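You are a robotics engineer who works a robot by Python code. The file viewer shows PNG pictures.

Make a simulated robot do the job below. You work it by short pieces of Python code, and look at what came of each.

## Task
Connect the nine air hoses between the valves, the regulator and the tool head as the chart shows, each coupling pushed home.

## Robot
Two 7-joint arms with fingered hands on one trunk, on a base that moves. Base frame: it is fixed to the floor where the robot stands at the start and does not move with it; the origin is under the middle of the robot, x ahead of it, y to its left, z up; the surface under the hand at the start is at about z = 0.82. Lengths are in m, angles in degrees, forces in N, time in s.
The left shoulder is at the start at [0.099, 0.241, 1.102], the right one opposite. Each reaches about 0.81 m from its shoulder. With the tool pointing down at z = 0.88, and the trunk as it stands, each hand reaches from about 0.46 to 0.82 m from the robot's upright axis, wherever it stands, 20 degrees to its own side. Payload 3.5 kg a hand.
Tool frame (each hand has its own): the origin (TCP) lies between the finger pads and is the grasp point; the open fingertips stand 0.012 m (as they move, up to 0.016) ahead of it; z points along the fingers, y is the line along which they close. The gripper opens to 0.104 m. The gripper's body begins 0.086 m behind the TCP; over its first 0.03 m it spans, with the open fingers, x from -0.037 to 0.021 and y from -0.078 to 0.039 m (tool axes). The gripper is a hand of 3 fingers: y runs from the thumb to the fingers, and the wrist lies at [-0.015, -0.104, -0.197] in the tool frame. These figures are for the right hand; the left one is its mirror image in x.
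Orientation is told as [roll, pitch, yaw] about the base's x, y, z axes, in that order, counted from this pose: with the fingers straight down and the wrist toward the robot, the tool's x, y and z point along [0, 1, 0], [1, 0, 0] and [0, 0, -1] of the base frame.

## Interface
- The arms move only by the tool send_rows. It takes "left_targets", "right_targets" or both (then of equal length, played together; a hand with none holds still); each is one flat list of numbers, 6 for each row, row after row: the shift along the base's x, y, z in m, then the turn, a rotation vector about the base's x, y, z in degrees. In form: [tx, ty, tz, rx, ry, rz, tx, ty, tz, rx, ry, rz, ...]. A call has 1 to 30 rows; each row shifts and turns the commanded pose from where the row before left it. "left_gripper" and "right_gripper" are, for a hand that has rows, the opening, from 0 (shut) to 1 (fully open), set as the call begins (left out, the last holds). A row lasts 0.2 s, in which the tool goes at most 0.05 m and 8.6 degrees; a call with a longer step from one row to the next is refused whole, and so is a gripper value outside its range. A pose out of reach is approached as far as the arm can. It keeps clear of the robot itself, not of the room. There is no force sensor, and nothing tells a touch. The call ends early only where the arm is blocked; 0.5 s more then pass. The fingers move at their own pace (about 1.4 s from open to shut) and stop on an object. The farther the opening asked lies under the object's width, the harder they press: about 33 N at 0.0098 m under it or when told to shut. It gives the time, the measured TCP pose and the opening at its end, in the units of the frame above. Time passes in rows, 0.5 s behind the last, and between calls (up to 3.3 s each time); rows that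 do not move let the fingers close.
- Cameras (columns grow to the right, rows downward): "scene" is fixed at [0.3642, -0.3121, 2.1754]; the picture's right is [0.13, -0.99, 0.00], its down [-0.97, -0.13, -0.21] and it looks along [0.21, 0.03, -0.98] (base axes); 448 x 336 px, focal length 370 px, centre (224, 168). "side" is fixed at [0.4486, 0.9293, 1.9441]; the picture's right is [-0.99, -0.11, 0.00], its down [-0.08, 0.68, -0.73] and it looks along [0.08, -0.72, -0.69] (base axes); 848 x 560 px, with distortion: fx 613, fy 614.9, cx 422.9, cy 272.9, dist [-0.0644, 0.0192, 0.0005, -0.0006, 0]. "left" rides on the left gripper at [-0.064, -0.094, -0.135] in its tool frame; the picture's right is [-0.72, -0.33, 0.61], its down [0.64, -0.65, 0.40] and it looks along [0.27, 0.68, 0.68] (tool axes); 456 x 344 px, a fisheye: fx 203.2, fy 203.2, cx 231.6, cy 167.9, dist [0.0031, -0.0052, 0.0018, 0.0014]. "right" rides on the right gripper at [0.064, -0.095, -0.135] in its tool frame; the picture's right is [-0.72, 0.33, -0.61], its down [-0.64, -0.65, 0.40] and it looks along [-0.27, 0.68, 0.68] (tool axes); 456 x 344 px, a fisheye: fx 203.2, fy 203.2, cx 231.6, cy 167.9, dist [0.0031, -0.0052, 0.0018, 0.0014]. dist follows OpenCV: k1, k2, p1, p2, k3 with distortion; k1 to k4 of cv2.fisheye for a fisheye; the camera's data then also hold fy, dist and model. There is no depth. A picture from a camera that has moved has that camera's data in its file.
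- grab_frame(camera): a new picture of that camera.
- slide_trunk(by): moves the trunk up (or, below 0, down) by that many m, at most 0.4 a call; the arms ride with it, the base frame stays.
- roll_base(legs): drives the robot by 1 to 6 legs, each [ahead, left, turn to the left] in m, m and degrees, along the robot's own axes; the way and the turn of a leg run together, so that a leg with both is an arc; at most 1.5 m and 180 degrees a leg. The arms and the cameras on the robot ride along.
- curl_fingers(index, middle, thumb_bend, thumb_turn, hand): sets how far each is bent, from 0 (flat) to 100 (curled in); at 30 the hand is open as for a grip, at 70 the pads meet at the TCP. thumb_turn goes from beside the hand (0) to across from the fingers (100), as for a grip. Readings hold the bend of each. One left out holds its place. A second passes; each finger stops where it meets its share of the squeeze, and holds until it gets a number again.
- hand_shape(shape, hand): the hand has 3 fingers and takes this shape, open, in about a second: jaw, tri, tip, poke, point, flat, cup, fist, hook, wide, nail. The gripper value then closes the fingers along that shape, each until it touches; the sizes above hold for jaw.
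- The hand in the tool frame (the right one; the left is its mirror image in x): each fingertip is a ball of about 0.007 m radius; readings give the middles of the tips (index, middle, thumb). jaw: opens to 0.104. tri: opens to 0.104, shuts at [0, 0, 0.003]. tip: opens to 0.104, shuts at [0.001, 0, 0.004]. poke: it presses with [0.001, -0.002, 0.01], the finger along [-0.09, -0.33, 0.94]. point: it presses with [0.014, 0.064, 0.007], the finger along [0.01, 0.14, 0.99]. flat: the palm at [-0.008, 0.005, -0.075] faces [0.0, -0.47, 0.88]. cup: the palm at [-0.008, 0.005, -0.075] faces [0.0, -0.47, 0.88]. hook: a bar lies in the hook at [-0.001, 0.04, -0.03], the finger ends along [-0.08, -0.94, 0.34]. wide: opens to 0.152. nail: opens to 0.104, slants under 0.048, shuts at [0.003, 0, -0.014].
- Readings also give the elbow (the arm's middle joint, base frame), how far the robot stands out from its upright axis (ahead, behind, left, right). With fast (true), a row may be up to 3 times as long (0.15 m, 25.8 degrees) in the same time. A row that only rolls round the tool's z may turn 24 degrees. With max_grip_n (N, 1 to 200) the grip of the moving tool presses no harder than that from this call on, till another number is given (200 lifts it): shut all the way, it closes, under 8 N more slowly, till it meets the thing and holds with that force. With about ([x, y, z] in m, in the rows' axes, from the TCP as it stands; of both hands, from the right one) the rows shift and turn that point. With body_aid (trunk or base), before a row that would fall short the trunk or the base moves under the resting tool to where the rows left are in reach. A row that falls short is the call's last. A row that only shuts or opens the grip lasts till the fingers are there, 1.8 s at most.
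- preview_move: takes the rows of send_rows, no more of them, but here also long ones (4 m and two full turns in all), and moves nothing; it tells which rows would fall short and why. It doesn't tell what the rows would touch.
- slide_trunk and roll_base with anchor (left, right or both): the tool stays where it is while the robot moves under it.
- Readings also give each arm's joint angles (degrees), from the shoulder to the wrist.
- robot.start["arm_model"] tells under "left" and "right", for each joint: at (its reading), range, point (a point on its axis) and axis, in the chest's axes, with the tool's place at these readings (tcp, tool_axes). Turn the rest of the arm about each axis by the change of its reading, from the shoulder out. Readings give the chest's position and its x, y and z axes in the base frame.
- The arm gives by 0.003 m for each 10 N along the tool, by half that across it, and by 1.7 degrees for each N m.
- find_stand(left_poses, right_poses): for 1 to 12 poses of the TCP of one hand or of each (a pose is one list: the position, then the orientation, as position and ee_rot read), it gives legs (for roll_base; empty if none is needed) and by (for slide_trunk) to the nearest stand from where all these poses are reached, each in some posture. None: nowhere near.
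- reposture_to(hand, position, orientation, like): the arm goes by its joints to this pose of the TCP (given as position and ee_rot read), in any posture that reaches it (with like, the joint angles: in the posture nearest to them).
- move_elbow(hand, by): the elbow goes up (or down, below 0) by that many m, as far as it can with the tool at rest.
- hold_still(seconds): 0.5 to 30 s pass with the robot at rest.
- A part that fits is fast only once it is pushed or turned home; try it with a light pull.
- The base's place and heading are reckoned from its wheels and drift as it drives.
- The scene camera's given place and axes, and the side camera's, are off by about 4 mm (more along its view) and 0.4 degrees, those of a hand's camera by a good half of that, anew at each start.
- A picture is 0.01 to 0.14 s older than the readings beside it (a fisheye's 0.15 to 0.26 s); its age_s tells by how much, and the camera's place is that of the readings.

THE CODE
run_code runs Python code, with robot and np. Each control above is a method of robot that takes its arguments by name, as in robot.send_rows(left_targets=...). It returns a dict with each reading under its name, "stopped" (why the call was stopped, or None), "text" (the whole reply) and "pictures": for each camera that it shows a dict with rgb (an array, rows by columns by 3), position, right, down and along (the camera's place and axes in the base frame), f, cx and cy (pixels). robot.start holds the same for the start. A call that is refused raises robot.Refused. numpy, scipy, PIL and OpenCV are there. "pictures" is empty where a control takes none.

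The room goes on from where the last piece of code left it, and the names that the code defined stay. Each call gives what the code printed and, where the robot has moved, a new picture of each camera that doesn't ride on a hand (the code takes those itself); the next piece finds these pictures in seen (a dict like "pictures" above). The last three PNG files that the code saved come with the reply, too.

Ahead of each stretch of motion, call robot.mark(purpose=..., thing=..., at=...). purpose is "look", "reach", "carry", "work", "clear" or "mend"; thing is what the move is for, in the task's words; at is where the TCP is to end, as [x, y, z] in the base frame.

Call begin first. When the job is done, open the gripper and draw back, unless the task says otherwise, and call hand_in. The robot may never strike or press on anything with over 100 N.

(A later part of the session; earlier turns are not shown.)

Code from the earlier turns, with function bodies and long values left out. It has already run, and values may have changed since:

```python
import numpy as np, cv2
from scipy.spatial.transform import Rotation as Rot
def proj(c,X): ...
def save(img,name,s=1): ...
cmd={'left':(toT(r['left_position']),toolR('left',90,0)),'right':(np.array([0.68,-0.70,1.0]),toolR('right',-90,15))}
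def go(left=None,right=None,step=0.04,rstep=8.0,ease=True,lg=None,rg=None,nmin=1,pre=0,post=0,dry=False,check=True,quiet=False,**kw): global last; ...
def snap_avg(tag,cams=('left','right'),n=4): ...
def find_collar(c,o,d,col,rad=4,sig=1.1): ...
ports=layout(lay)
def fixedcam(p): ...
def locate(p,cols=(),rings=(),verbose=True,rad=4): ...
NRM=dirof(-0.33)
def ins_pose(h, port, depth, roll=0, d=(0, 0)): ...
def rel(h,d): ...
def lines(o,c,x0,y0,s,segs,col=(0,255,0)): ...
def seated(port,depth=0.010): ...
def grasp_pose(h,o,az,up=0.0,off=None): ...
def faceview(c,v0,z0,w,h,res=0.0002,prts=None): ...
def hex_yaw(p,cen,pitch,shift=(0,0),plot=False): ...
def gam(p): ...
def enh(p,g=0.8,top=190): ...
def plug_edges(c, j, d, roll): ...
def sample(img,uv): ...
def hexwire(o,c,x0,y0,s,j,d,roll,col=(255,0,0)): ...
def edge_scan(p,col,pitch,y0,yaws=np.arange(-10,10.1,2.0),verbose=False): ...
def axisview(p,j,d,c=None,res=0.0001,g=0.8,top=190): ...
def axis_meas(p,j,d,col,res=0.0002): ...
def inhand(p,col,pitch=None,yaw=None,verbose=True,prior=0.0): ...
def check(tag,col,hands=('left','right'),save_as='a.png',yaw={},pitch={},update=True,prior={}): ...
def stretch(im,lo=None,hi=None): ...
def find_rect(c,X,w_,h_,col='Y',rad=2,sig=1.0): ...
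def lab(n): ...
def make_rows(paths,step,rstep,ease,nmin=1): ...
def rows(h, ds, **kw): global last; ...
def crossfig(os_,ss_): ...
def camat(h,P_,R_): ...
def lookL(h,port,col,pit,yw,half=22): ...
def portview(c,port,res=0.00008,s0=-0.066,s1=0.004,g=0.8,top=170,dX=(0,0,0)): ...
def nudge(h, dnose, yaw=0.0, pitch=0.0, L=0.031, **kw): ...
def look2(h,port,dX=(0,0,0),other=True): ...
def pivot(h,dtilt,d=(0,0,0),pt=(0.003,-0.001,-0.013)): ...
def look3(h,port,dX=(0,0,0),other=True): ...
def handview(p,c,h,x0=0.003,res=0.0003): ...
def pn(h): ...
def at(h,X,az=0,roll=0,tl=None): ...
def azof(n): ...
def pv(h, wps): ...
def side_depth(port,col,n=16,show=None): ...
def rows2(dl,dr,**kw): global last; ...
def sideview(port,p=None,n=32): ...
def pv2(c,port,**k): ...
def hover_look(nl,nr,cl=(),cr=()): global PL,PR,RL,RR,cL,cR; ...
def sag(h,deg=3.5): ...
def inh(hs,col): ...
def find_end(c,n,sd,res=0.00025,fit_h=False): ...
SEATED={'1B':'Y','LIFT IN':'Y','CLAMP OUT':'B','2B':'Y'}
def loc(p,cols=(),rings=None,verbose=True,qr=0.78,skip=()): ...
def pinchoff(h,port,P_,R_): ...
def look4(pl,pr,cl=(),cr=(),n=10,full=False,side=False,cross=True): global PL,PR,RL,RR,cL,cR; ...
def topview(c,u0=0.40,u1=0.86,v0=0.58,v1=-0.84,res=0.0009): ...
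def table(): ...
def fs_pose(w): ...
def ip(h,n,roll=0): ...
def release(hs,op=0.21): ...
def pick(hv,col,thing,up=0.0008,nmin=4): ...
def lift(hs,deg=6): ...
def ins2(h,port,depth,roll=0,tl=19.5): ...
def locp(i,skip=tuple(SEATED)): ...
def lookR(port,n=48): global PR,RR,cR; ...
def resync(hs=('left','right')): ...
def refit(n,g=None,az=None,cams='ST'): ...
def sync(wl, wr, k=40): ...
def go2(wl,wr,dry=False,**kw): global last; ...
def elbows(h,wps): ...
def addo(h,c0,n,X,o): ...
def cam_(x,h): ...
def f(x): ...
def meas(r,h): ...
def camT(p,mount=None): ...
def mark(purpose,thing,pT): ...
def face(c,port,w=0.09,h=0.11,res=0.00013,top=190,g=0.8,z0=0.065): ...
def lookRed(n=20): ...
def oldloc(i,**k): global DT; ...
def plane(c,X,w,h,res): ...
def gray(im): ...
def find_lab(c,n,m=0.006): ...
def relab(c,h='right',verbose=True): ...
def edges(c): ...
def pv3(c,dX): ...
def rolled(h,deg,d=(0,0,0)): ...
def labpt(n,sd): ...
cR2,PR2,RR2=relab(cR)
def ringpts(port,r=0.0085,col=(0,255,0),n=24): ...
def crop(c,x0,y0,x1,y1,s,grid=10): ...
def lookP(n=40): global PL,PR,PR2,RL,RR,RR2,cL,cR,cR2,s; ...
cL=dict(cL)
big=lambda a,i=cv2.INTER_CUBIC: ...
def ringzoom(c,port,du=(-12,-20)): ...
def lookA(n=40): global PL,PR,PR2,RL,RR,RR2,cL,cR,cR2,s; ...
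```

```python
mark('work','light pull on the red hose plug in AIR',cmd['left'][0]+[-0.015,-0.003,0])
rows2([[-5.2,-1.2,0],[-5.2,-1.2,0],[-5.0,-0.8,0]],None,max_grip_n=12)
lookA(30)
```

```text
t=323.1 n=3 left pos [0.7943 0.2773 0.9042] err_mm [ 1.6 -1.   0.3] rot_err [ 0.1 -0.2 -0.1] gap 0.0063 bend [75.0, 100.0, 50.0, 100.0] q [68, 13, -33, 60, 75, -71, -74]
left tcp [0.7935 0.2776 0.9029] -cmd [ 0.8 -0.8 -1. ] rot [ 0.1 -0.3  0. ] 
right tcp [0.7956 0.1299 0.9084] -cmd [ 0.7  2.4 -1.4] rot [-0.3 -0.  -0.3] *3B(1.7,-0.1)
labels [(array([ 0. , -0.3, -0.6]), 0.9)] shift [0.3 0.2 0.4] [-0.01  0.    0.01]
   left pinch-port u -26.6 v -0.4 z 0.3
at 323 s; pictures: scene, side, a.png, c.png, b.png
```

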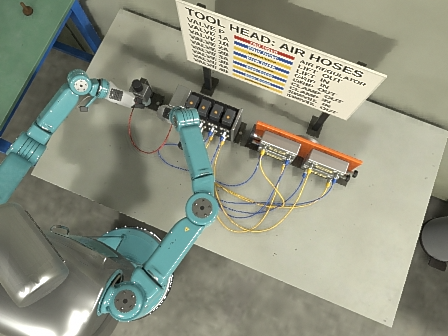

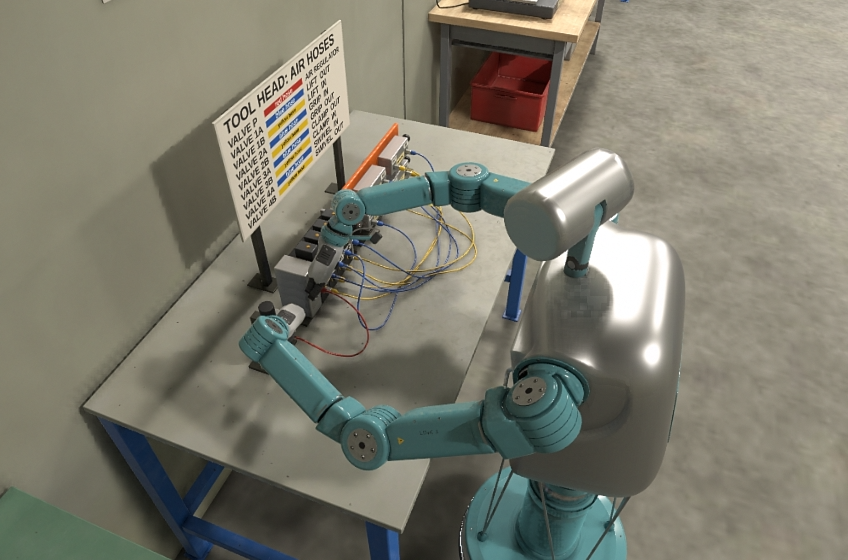

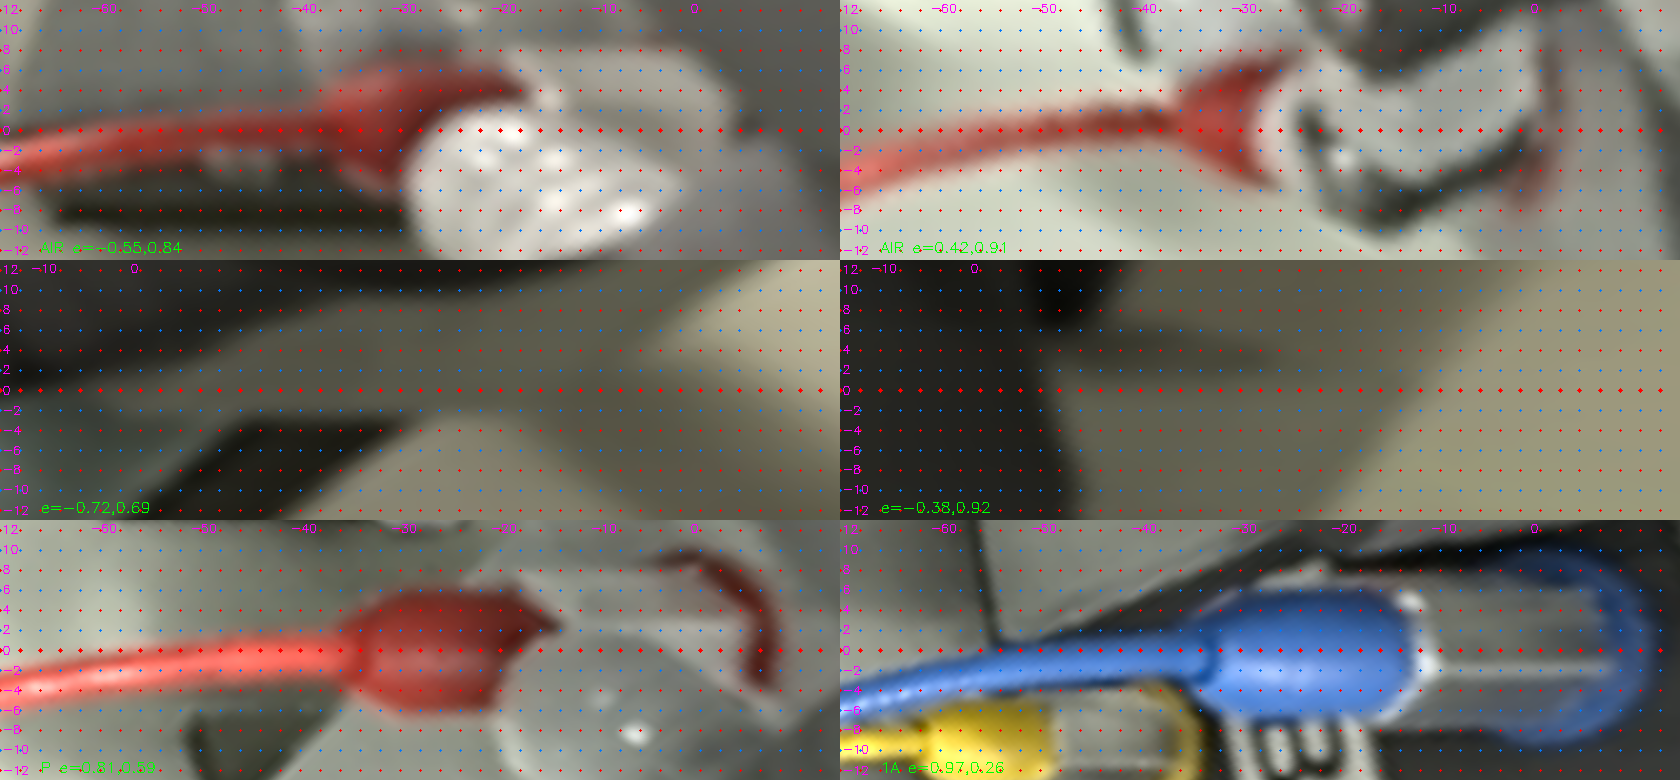

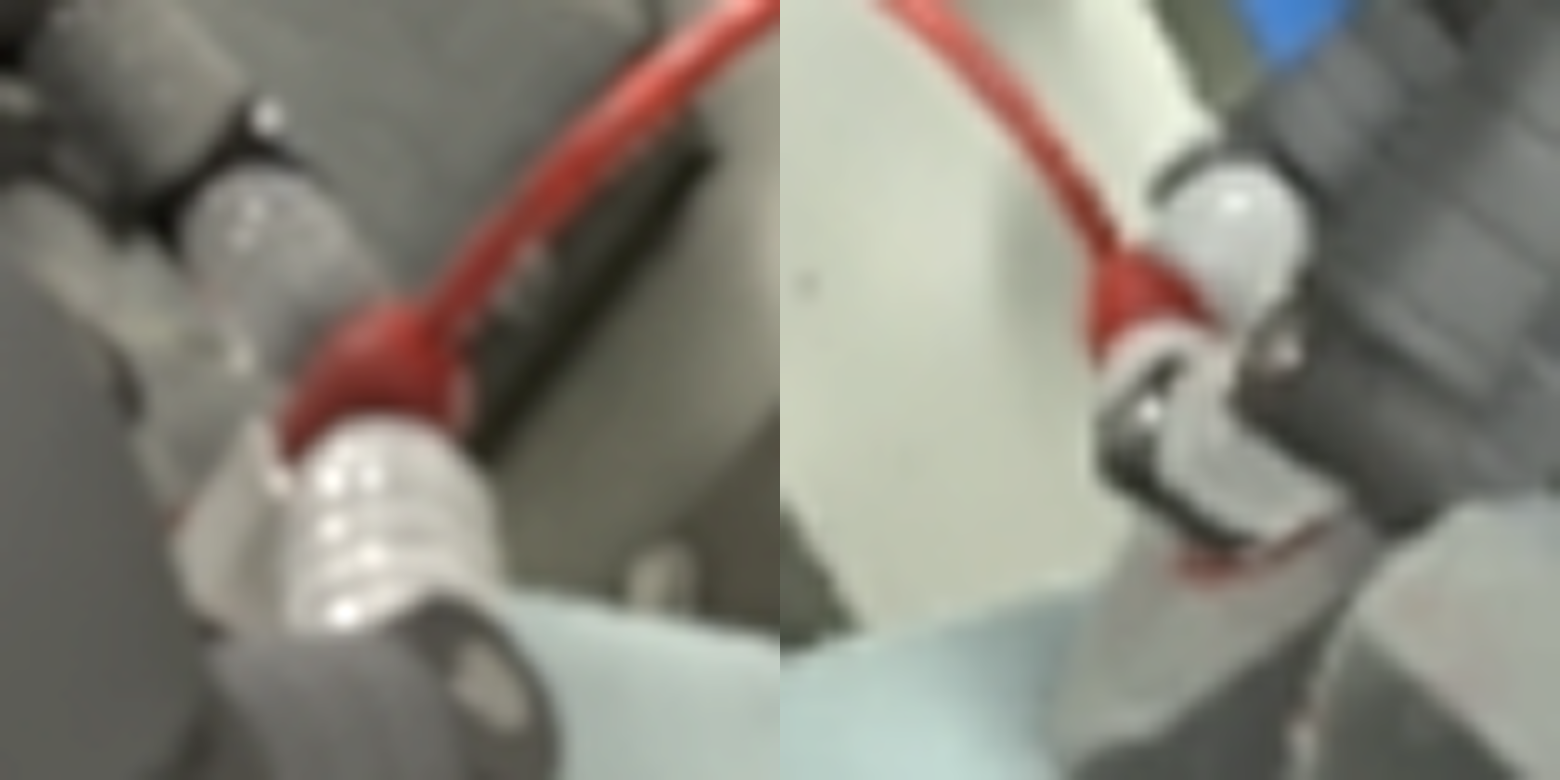

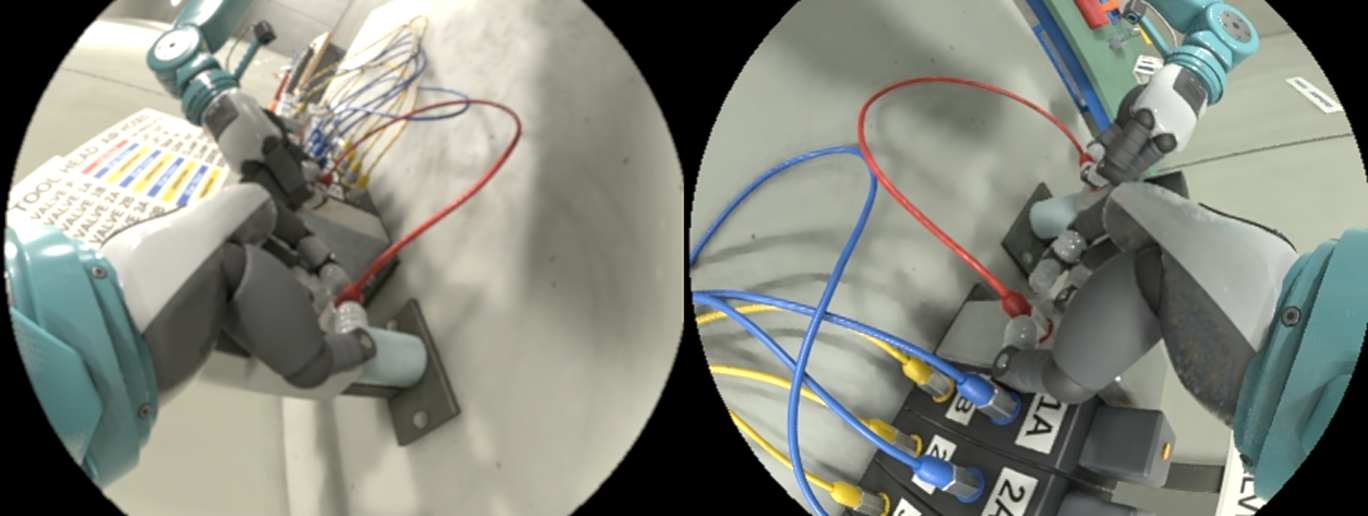

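```python
SEATED['AIR']='R'
print(cmd['left'][0],cmd['right'][0])
pS=snap_avg('side',('side',),n=4)['side']; cS=fixedcam(pS); print('side cam',cS['position'])
pl,Rl=cmd['left']; pr,Rr=cmd['right']
def RX(d): return Rot.from_euler('x',d,degrees=True).as_matrix()
wl=[(pl+[-0.012,-0.004,0.033],Rl),(np.array([0.72,0.31,0.98]),RX(6)@Rl),(np.array([0.65,0.37,1.02]),RX(12)@Rl)]
wr=[(pr+[-0.012,0.005,0.024],Rr),(np.array([0.72,0.10,0.99]),Rr),(np.array([0.65,0.04,1.03]),Rr)]
go(left=wl,right=wr,dry=True)
for h,w in(('left',wl),('right',wr)):
    p,R_=w[-1]; sg=-1 if h=='left' else 1
    print(h,'tcp px',proj(cS,p).round(),'wrist px',proj(cS,p+R_@np.array([-0.015*sg,-0.104,-0.197])).round())
print({n:proj(cS,X).round() for n,X in ports.items()})
```

```text
[0.7927 0.2784 0.9039] [0.7949 0.1275 0.9098]
side cam [0.2075 1.0094 1.944 ]
8 rows; every row is in reach
left fingertips at the last pose, as now bent (base frame): [[0.711, 0.191, 1.031], [0.71, 0.203, 1.079], [0.717, 0.212, 1.034]]
right fingertips at the last pose, as now bent (base frame): [[0.637, -0.101, 1.041], [0.631, -0.119, 1.078], [0.628, -0.135, 1.045]]
left tcp px [322. 351.] wrist px [308. 331.]
right tcp px [388. 242.] wrist px [423. 152.]
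{'AIR': array([280., 332.]), 'P': array([313., 286.]), '1A': array([323., 273.]), '1B': array([325., 289.]), '2A': array([331., 261.]), '2B': array([333., 277.]), '3A': array([339., 250.]), '3B': array([341., 266.]), '4A': array([347., 239.]), '4B': array([348., 255.]), 'GRIP OUT': array([370., 199.]), 'GRIP IN': array([383., 182.]), 'CLAMP OUT': array([372., 222.]), 'CLAMP IN': array([384., 203.]), 'SWIVEL OUT': array([394., 167.]), 'SWIVEL IN': array([405., 151.]), 'LIFT OUT': array([395., 188.]), 'LIFT IN': array([406., 172.])}
at 323 s; pictures: scene, side
```

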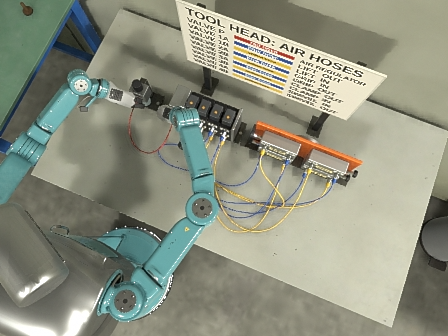

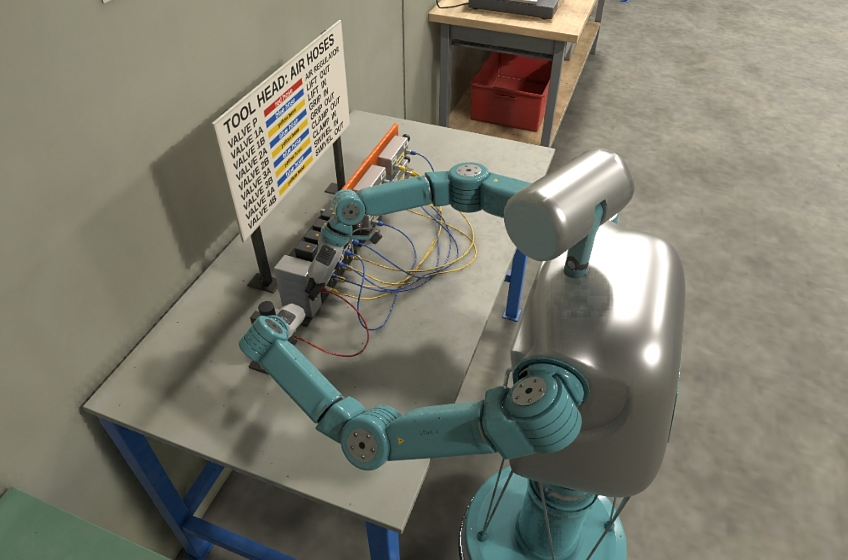

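```python
wl2=[(np.array([0.735,0.30,0.965]),RX(4)@Rl)]; wr2=[(np.array([0.735,0.11,0.975]),Rr)]
fl=(np.array([0.60,0.40,1.02]),RX(12)@Rl); fr=(np.array([0.57,0.03,1.02]),Rr)
go(left=wl[:1]+wl2+[fl],right=wr[:1]+wr2+[fr],dry=True)
for h,(p,R_) in(('left',fl),('right',fr)):
    sg=-1 if h=='left' else 1
    print(h,'tcp px',proj(cS,p).round(),'wrist px',proj(cS,p+R_@np.array([-0.015*sg,-0.104,-0.197])).round())
release(['left'],0.19)
mark('clear','red hose, both couplings home',wl2[0][0])
go(left=wl[:1]+wl2,right=wr[:1]+wr2)
s=snap_avg('chk',('left','right'),n=30)
cL,PL,RL=loc(s['left'],()); cR,PR,RR=loc(s['right'],())
save(np.vstack([np.hstack([pv2(cL,'AIR',top=170),pv2(cR,'AIR',top=170)]),np.hstack([pv2(cR,'P',top=170),pv2(cL,'P',top=170)]),np.hstack([pv2(cR,'1A',top=170),pv2(cR,'1B',top=170)])]),'a.png')
save(np.hstack([enh(s['left'])['rgb'],enh(s['right'])['rgb']]),'b.png',1.8)
```

```text
9 rows; every row is in reach
left fingertips at the last pose, as now bent (base frame): [[0.67, 0.232, 1.031], [0.669, 0.244, 1.079], [0.676, 0.254, 1.034]]
right fingertips at the last pose, as now bent (base frame): [[0.557, -0.091, 1.031], [0.551, -0.109, 1.068], [0.548, -0.125, 1.035]]
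left tcp px [339. 370.] wrist px [328. 354.]
right tcp px [422. 251.] wrist px [460. 161.]
t=324.3 n=3 left pos [0.794  0.2778 0.9121] err_mm [-0.2 -0.6  1.2] rot_err [ 0.2 -0.  -0. ] gap 0.0201 bend [72.0, 96.0, 50.0, 100.0] q [68, 13, -33, 60, 75, -72, -73]
t=325.6 n=3 left pos [0.7334 0.2995 0.9642] err_mm [-1.6 -0.5 -0.8] rot_err [-0.3 -0.2  0.2] gap 0.0197 bend [72.0, 93.0, 50.0, 100.0] q [65, 22, -33, 86, 73, -80, -56]
t=325.6 n=3 right pos [0.7301 0.1127 0.9742] err_mm [-4.9  2.7 -0.8] rot_err [-0.3 -0.2 -0.3] gap 0.0195 bend [72.0, 93.0, 50.0, 100.0] q [101, 34, -88, 85, 99, -57, -46]
left tcp [0.7328 0.2989 0.963 ] -cmd [-2.2 -1.1 -2. ] rot [-0.2 -0.3  0.2] 
right tcp [0.732  0.1125 0.9739] -cmd [-3.   2.5 -1.1] rot [-0.3 -0.2 -0.3] *4B(0.9,-0.2) *AIR(0.6,1.1)
at 326 s; pictures: scene, side, a.png, b.png
```

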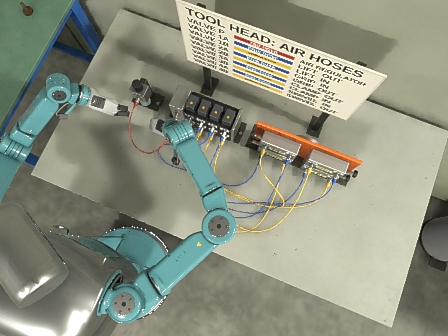

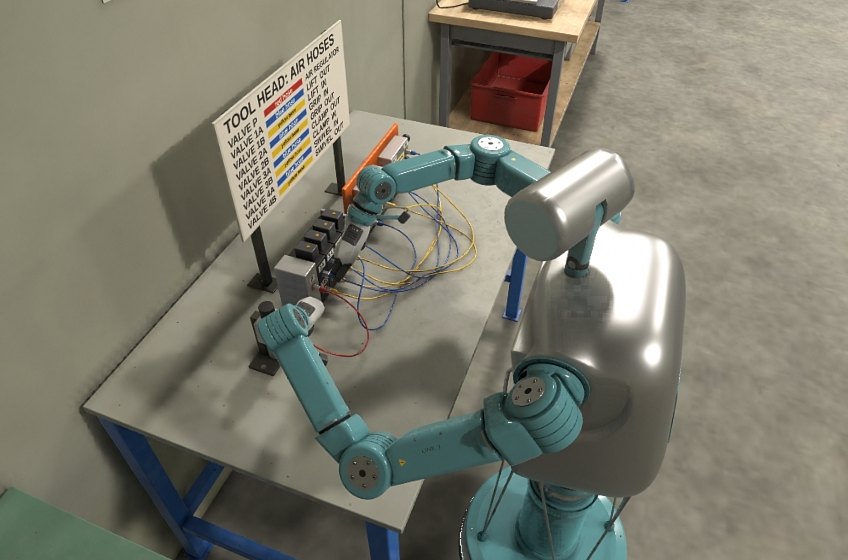

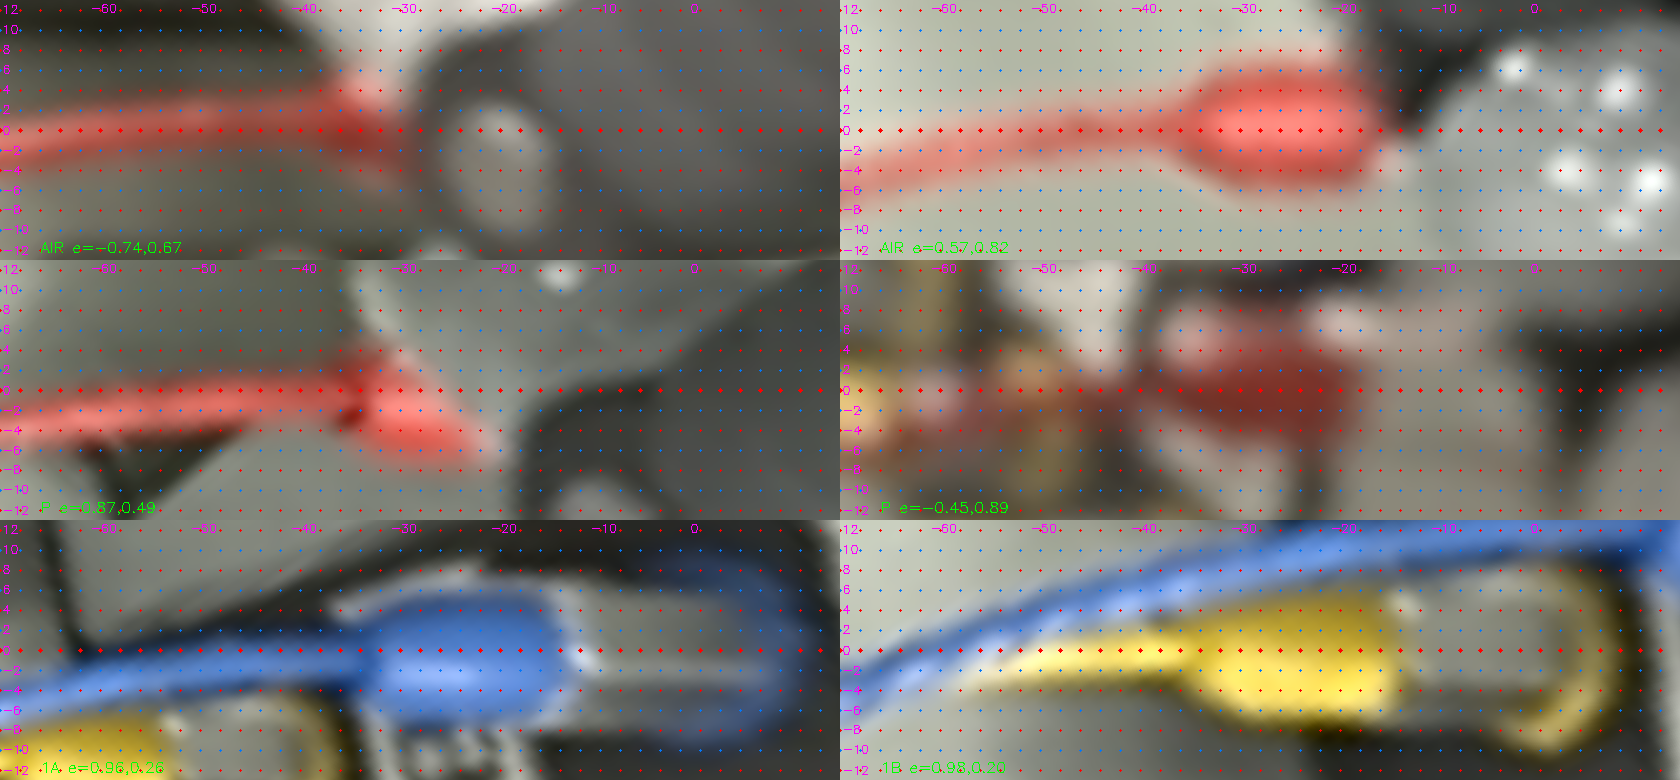

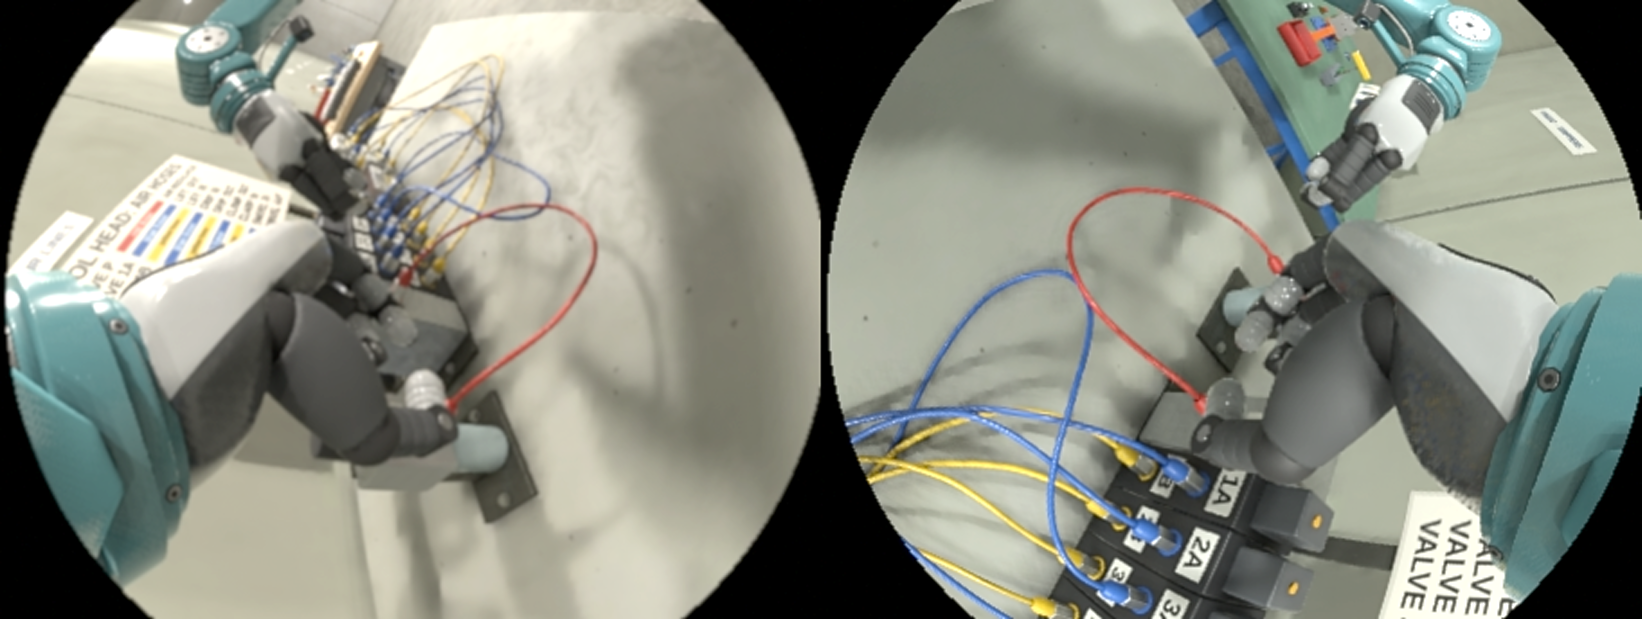

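```python
mark('clear','all nine hoses connected',fl[0])
go(left=[fl],right=[fr],lg=1.0,rg=1.0,nmin=7)
p=snap_avg('side',('side',),n=60)['side']; cD=fixedcam(p); tiles=[]
for port in ports:
    col=SEATED[port]; j,d=seated(port,0.0135)
    try:
        o=find_collar(cD,j,d,col,rad=3); ds=np.arange(0.0,0.018,0.0002); e=[np.linalg.norm(proj(cD,seated(port,x)[0]-0.007*NRM)-o[0]) for x in ds]
        print('%-11s %s depth %.1f res %.2f q %.2f'%(port,col,ds[np.argmin(e)]*1000,min(e),o[1]))
    except Exception as ex: print(port,'err',ex)
im=enh(cD,0.85,215)['rgb']
save(cv2.resize(im[225:355,255:385],None,fx=8,fy=8,interpolation=cv2.INTER_CUBIC),'a.png')
save(cv2.resize(im[130:260,345:475],None,fx=8,fy=8,interpolation=cv2.INTER_CUBIC),'c.png')
s=snap_avg('chk',('left','right'),n=30)
save(np.hstack([enh(s['left'])['rgb'],enh(s['right'])['rgb']]),'b.png',1.8)
```

```text
t=327.5 n=7 left pos [0.599  0.3998 1.0189] err_mm [-1.  -0.2 -1.1] rot_err [ 0.1 -0.2  0.1] gap 0.0938 bend [31.0, 93.0, 35.0, 97.0] q [58, 43, -21, 120, 86, -94, -40]
t=327.5 n=7 right pos [0.5676 0.0329 1.02  ] err_mm [-2.4  2.9 -0. ] rot_err [-0.3 -0.2 -0.3] gap 0.091 bend [32.0, 93.0, 34.0, 97.0] q [108, 64, -84, 128, 99, -61, -30]
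AIR         R depth 13.6 res 0.18 q 0.94
P           R depth 13.0 res 0.07 q 0.88
1A          B depth 13.0 res 0.62 q 0.54
1B          Y depth 13.4 res 0.03 q 0.65
2A          B depth 13.2 res 0.18 q 0.39
2B          Y depth 12.8 res 2.72 q 0.12
3A          B depth 13.6 res 0.42 q 0.25
3B          Y depth 7.2 res 0.58 q 0.13
4A          B depth 11.6 res 0.08 q 0.71
4B          Y depth 11.6 res 0.08 q 0.23
GRIP OUT    Y depth 12.4 res 0.49 q 0.69
GRIP IN     B depth 13.4 res 0.02 q 0.47
CLAMP OUT   B depth 13.0 res 0.71 q 0.84
CLAMP IN    Y depth 15.4 res 0.46 q 0.62
SWIVEL OUT  Y depth 13.0 res 0.73 q 0.70
SWIVEL IN   B depth 13.4 res 0.28 q 0.74
LIFT OUT    B depth 14.2 res 0.87 q 0.38
LIFT IN     Y depth 12.6 res 0.89 q 0.53
at 333 s; pictures: scene, side, a.png, c.png, b.png
```

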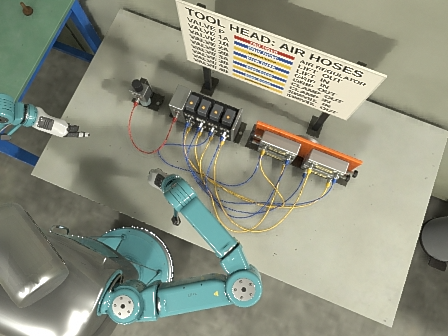

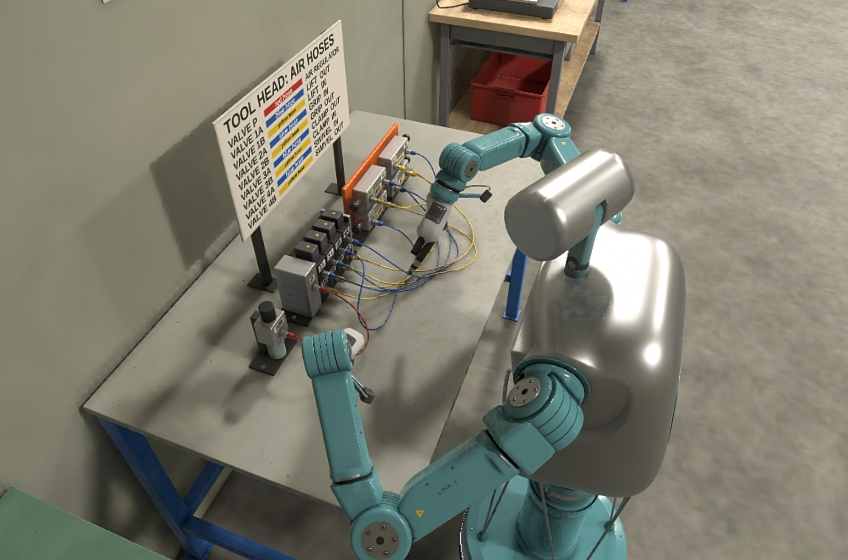

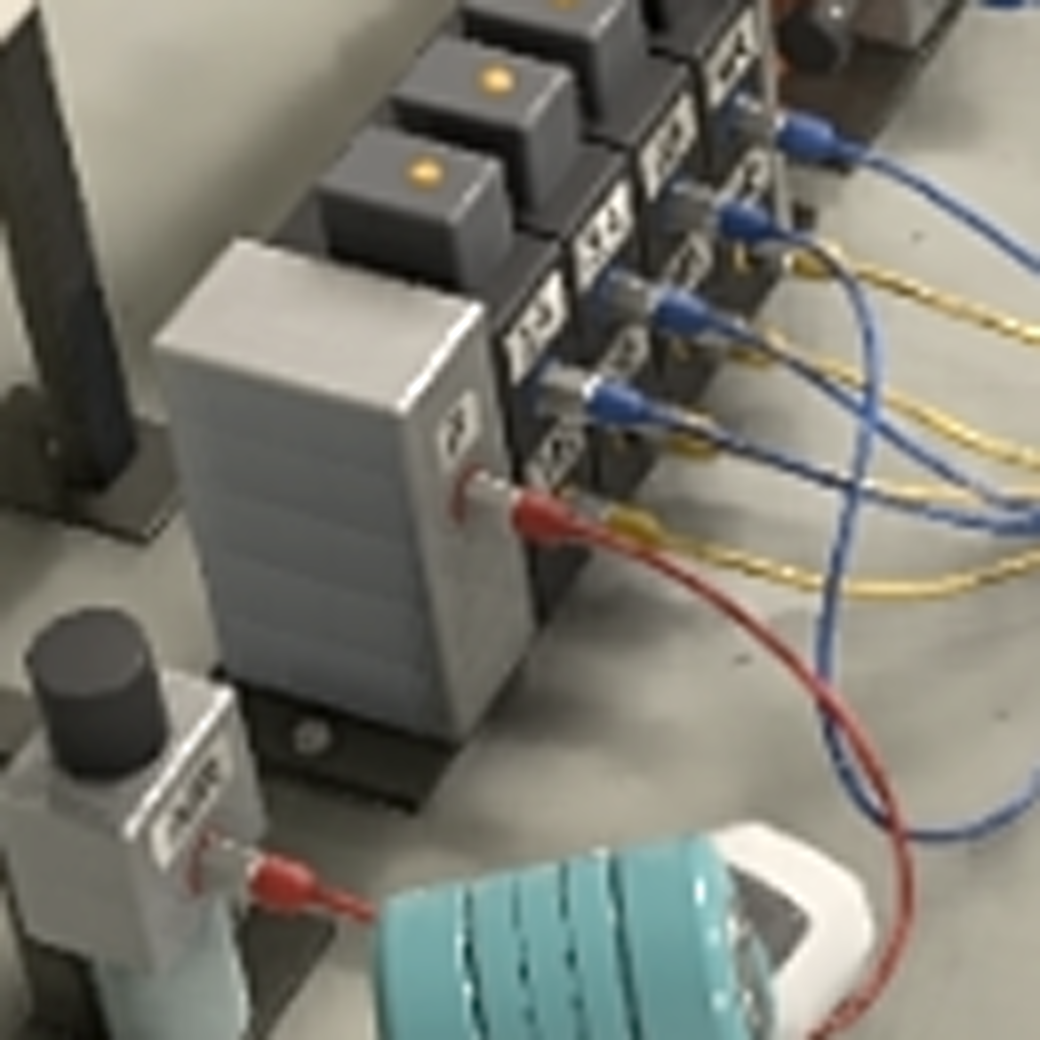

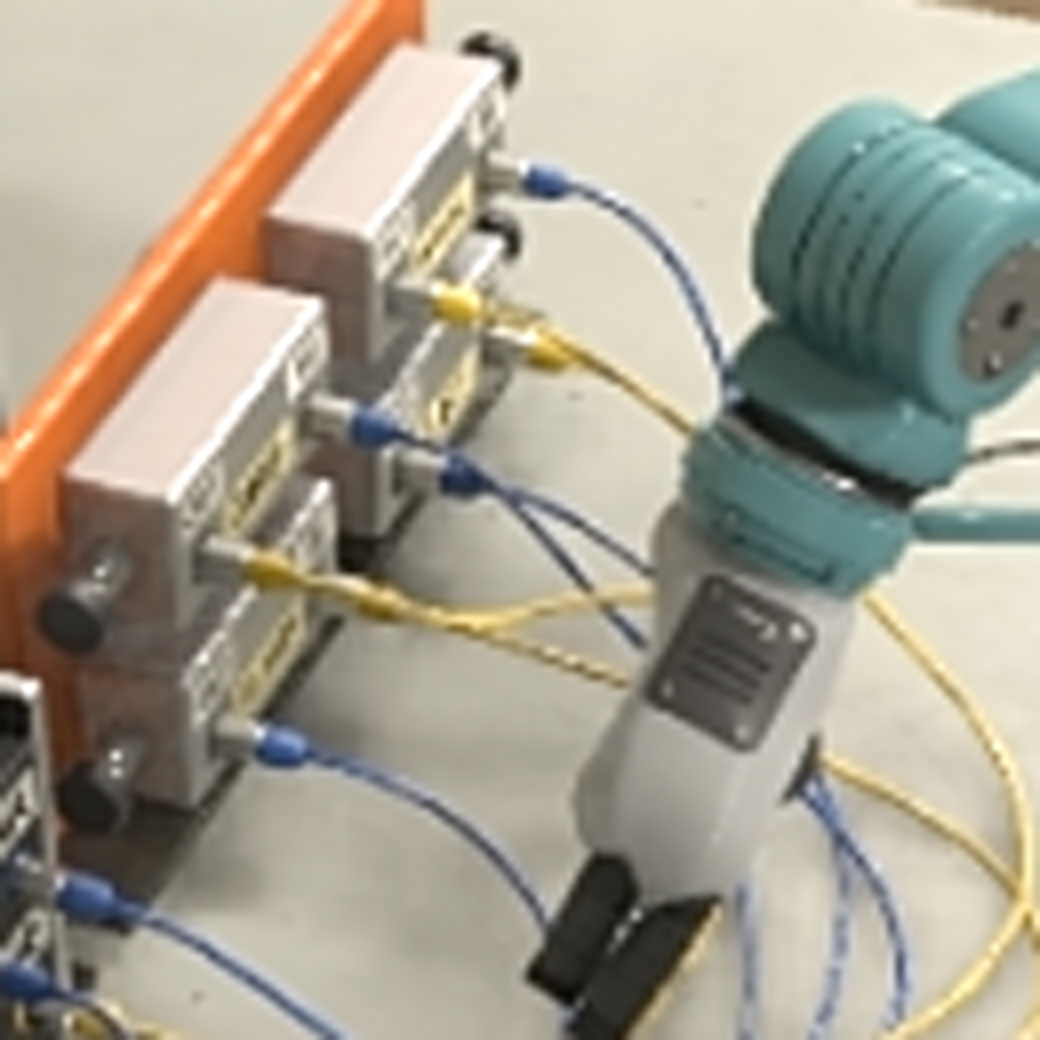

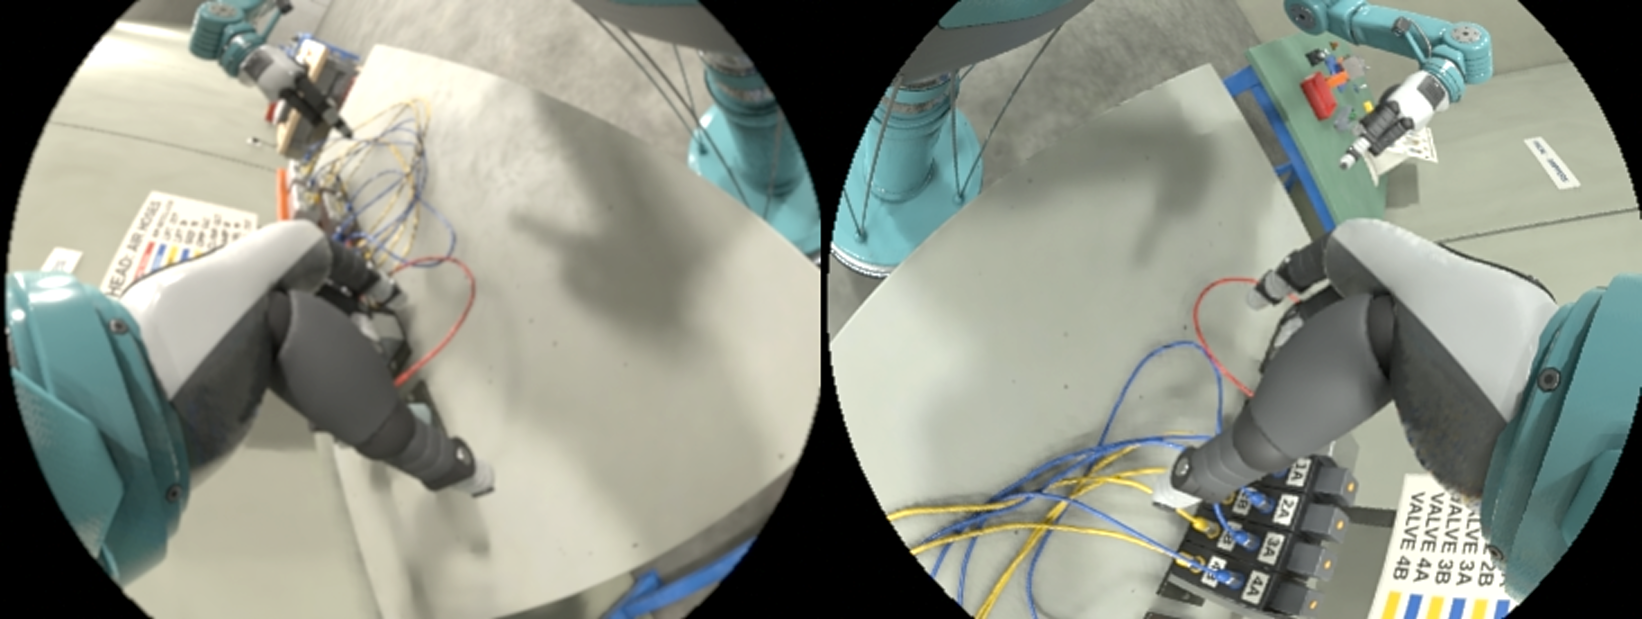

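```python
cRa=cR; cRb,_,_=loc(s['right'],())
rows=[]
for n in('2B','3A','3B'): rows.append(np.hstack([pv2(cRa,n,top=150),pv2(cRb,n,top=150)]))
save(np.vstack(rows),'a.png')
rows=[]
for n in('4A','4B','2A'): rows.append(np.hstack([pv2(cRa,n,top=150),pv2(cRb,n,top=150)]))
save(np.vstack(rows),'b.png')
save(np.vstack([np.hstack([sideview(a,p),sideview(b,p)]) for a,b in(('4A','3A'),('2A','1A'),('4B','3B'))]),'c.png')
```

```text
right tcp [0.5679 0.0324 1.0187] -cmd [-2.1  2.4 -1.3] rot [-0.3 -0.1 -0.3]
at 333 s; pictures: a.png, b.png, c.png
```

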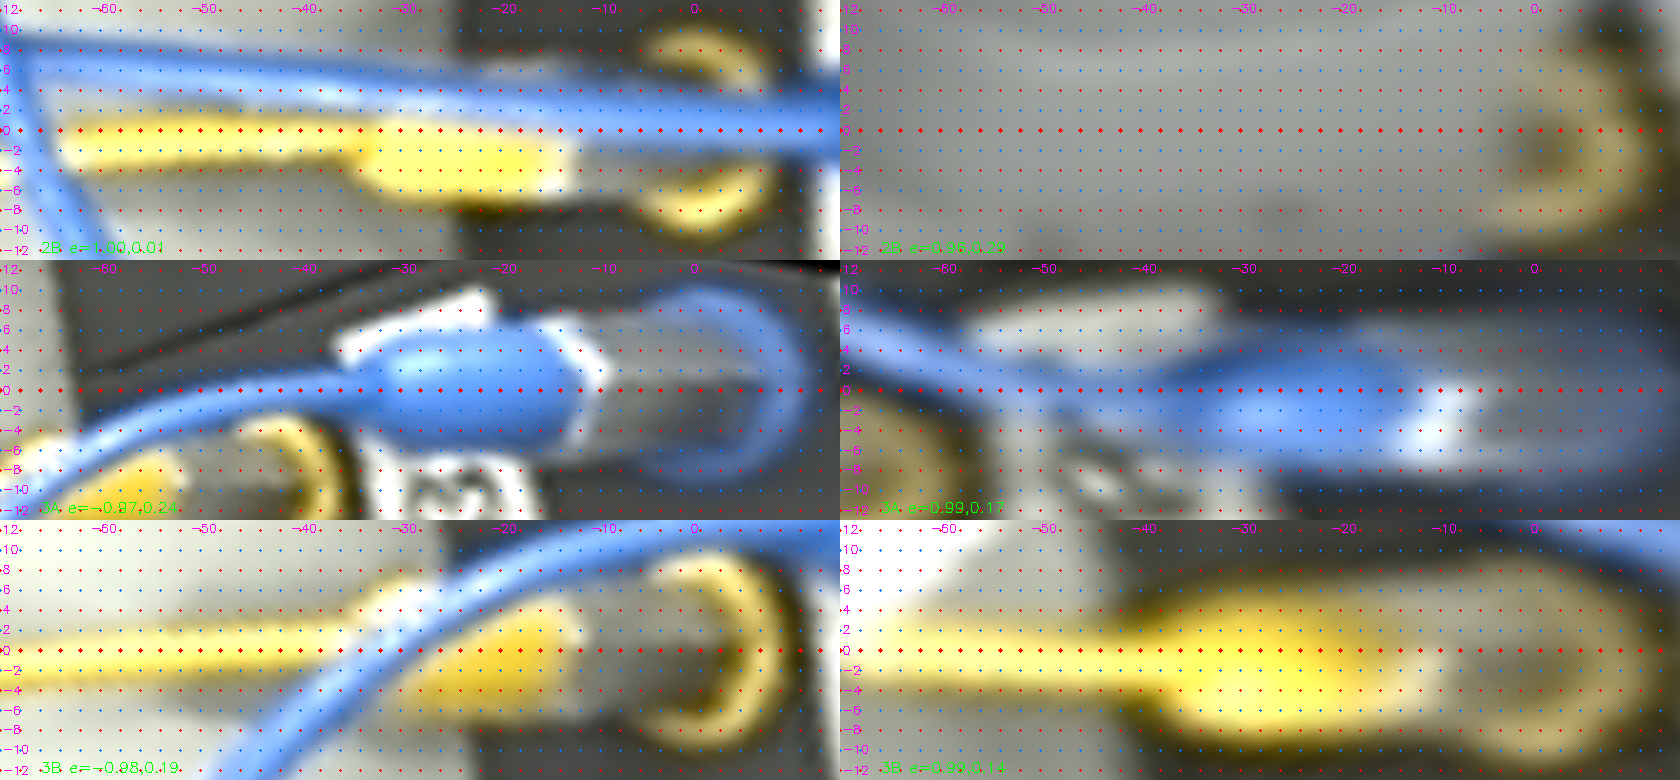

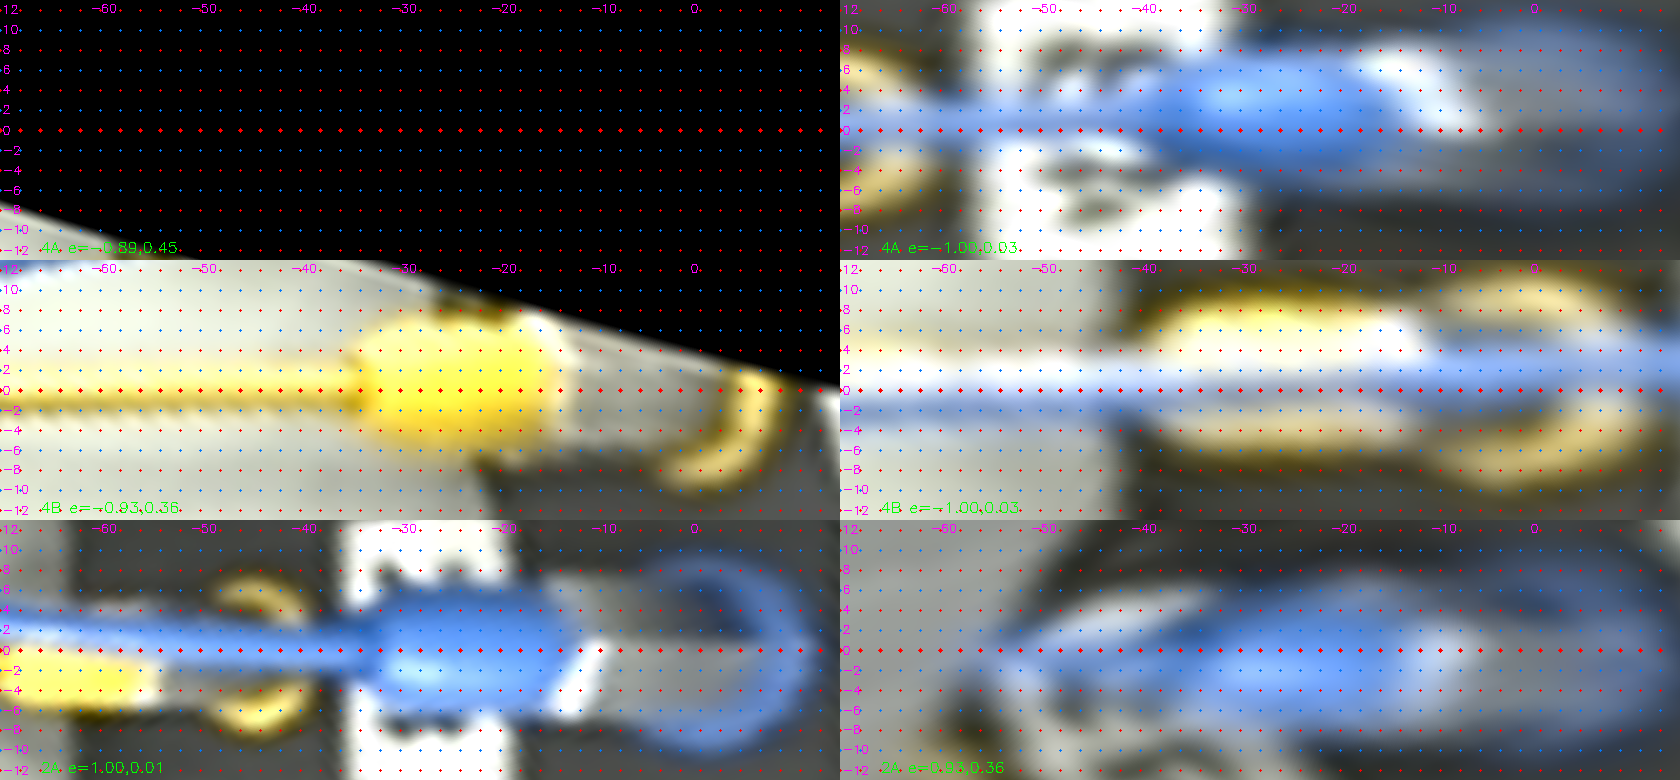

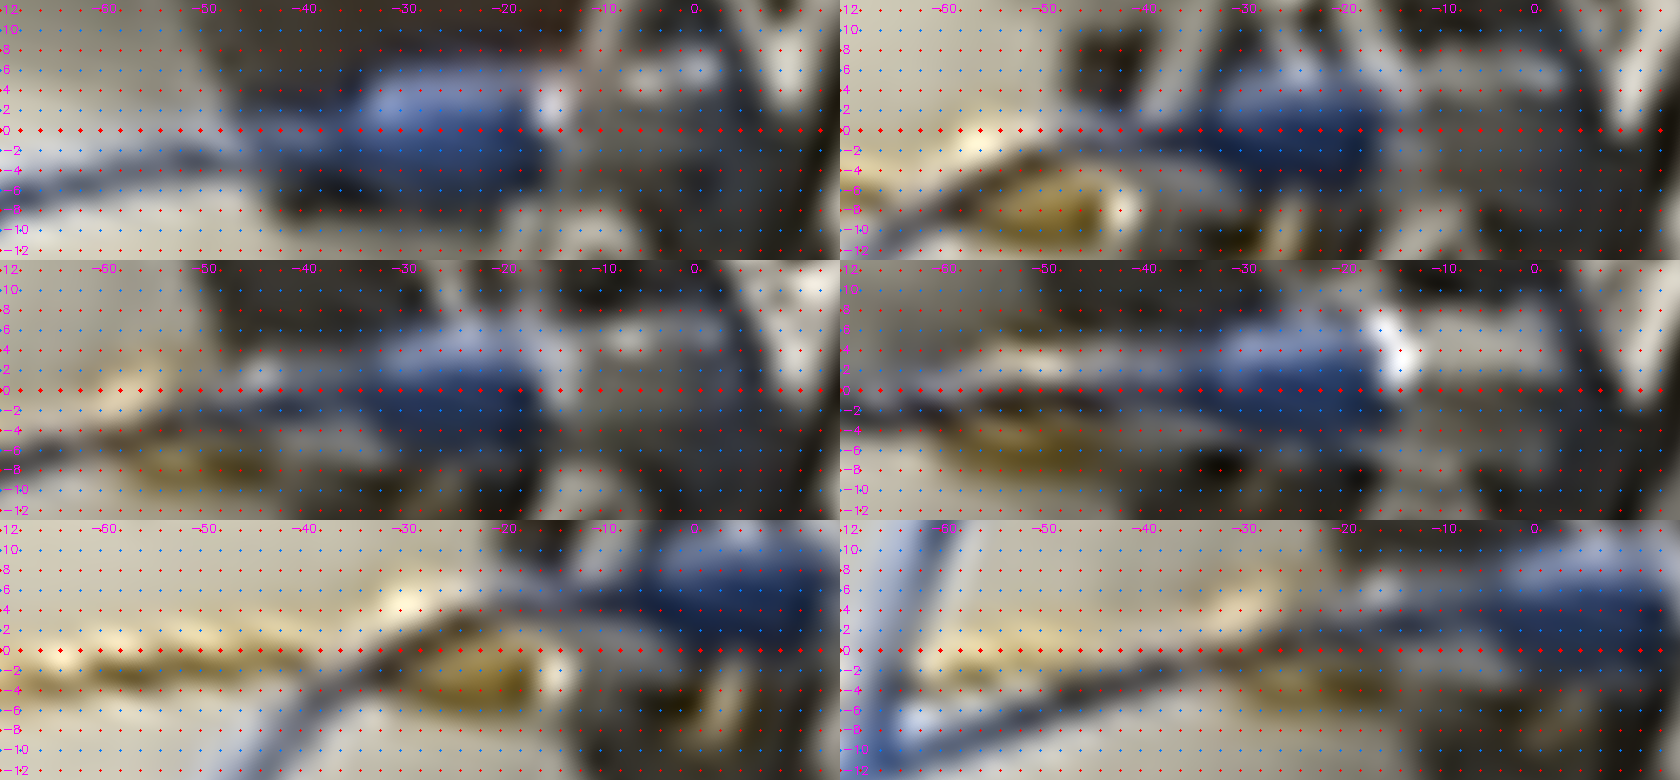

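```python
save(np.vstack([np.hstack([cv2.putText(sideview(n+' '+k,p),n+' '+k,(40,252),0,0.6,(0,255,0),2) for k in('OUT','IN')]) for n in('GRIP','CLAMP','SWIVEL','LIFT')]),'a.png')
save(cv2.resize(p['rgb'][15:245,205:355],None,fx=5,fy=5,interpolation=cv2.INTER_CUBIC),'b.png')
print(SEATED); print(robot.grab_frame(camera='scene')['left_finger_gap'] if 'left_finger_gap' in robot.grab_frame(camera='scene') else '')
```

```text
{'1B': 'Y', 'LIFT IN': 'Y', 'CLAMP OUT': 'B', '2B': 'Y', '1A': 'B', 'LIFT OUT': 'B', 'SWIVEL IN': 'B', '3B': 'Y', 'CLAMP IN': 'Y', '2A': 'B', 'GRIP IN': 'B', '4B': 'Y', 'GRIP OUT': 'Y', '3A': 'B', 'SWIVEL OUT': 'Y', '4A': 'B', 'P': 'R', 'AIR': 'R'}
at 335 s; pictures: a.png, b.png
```

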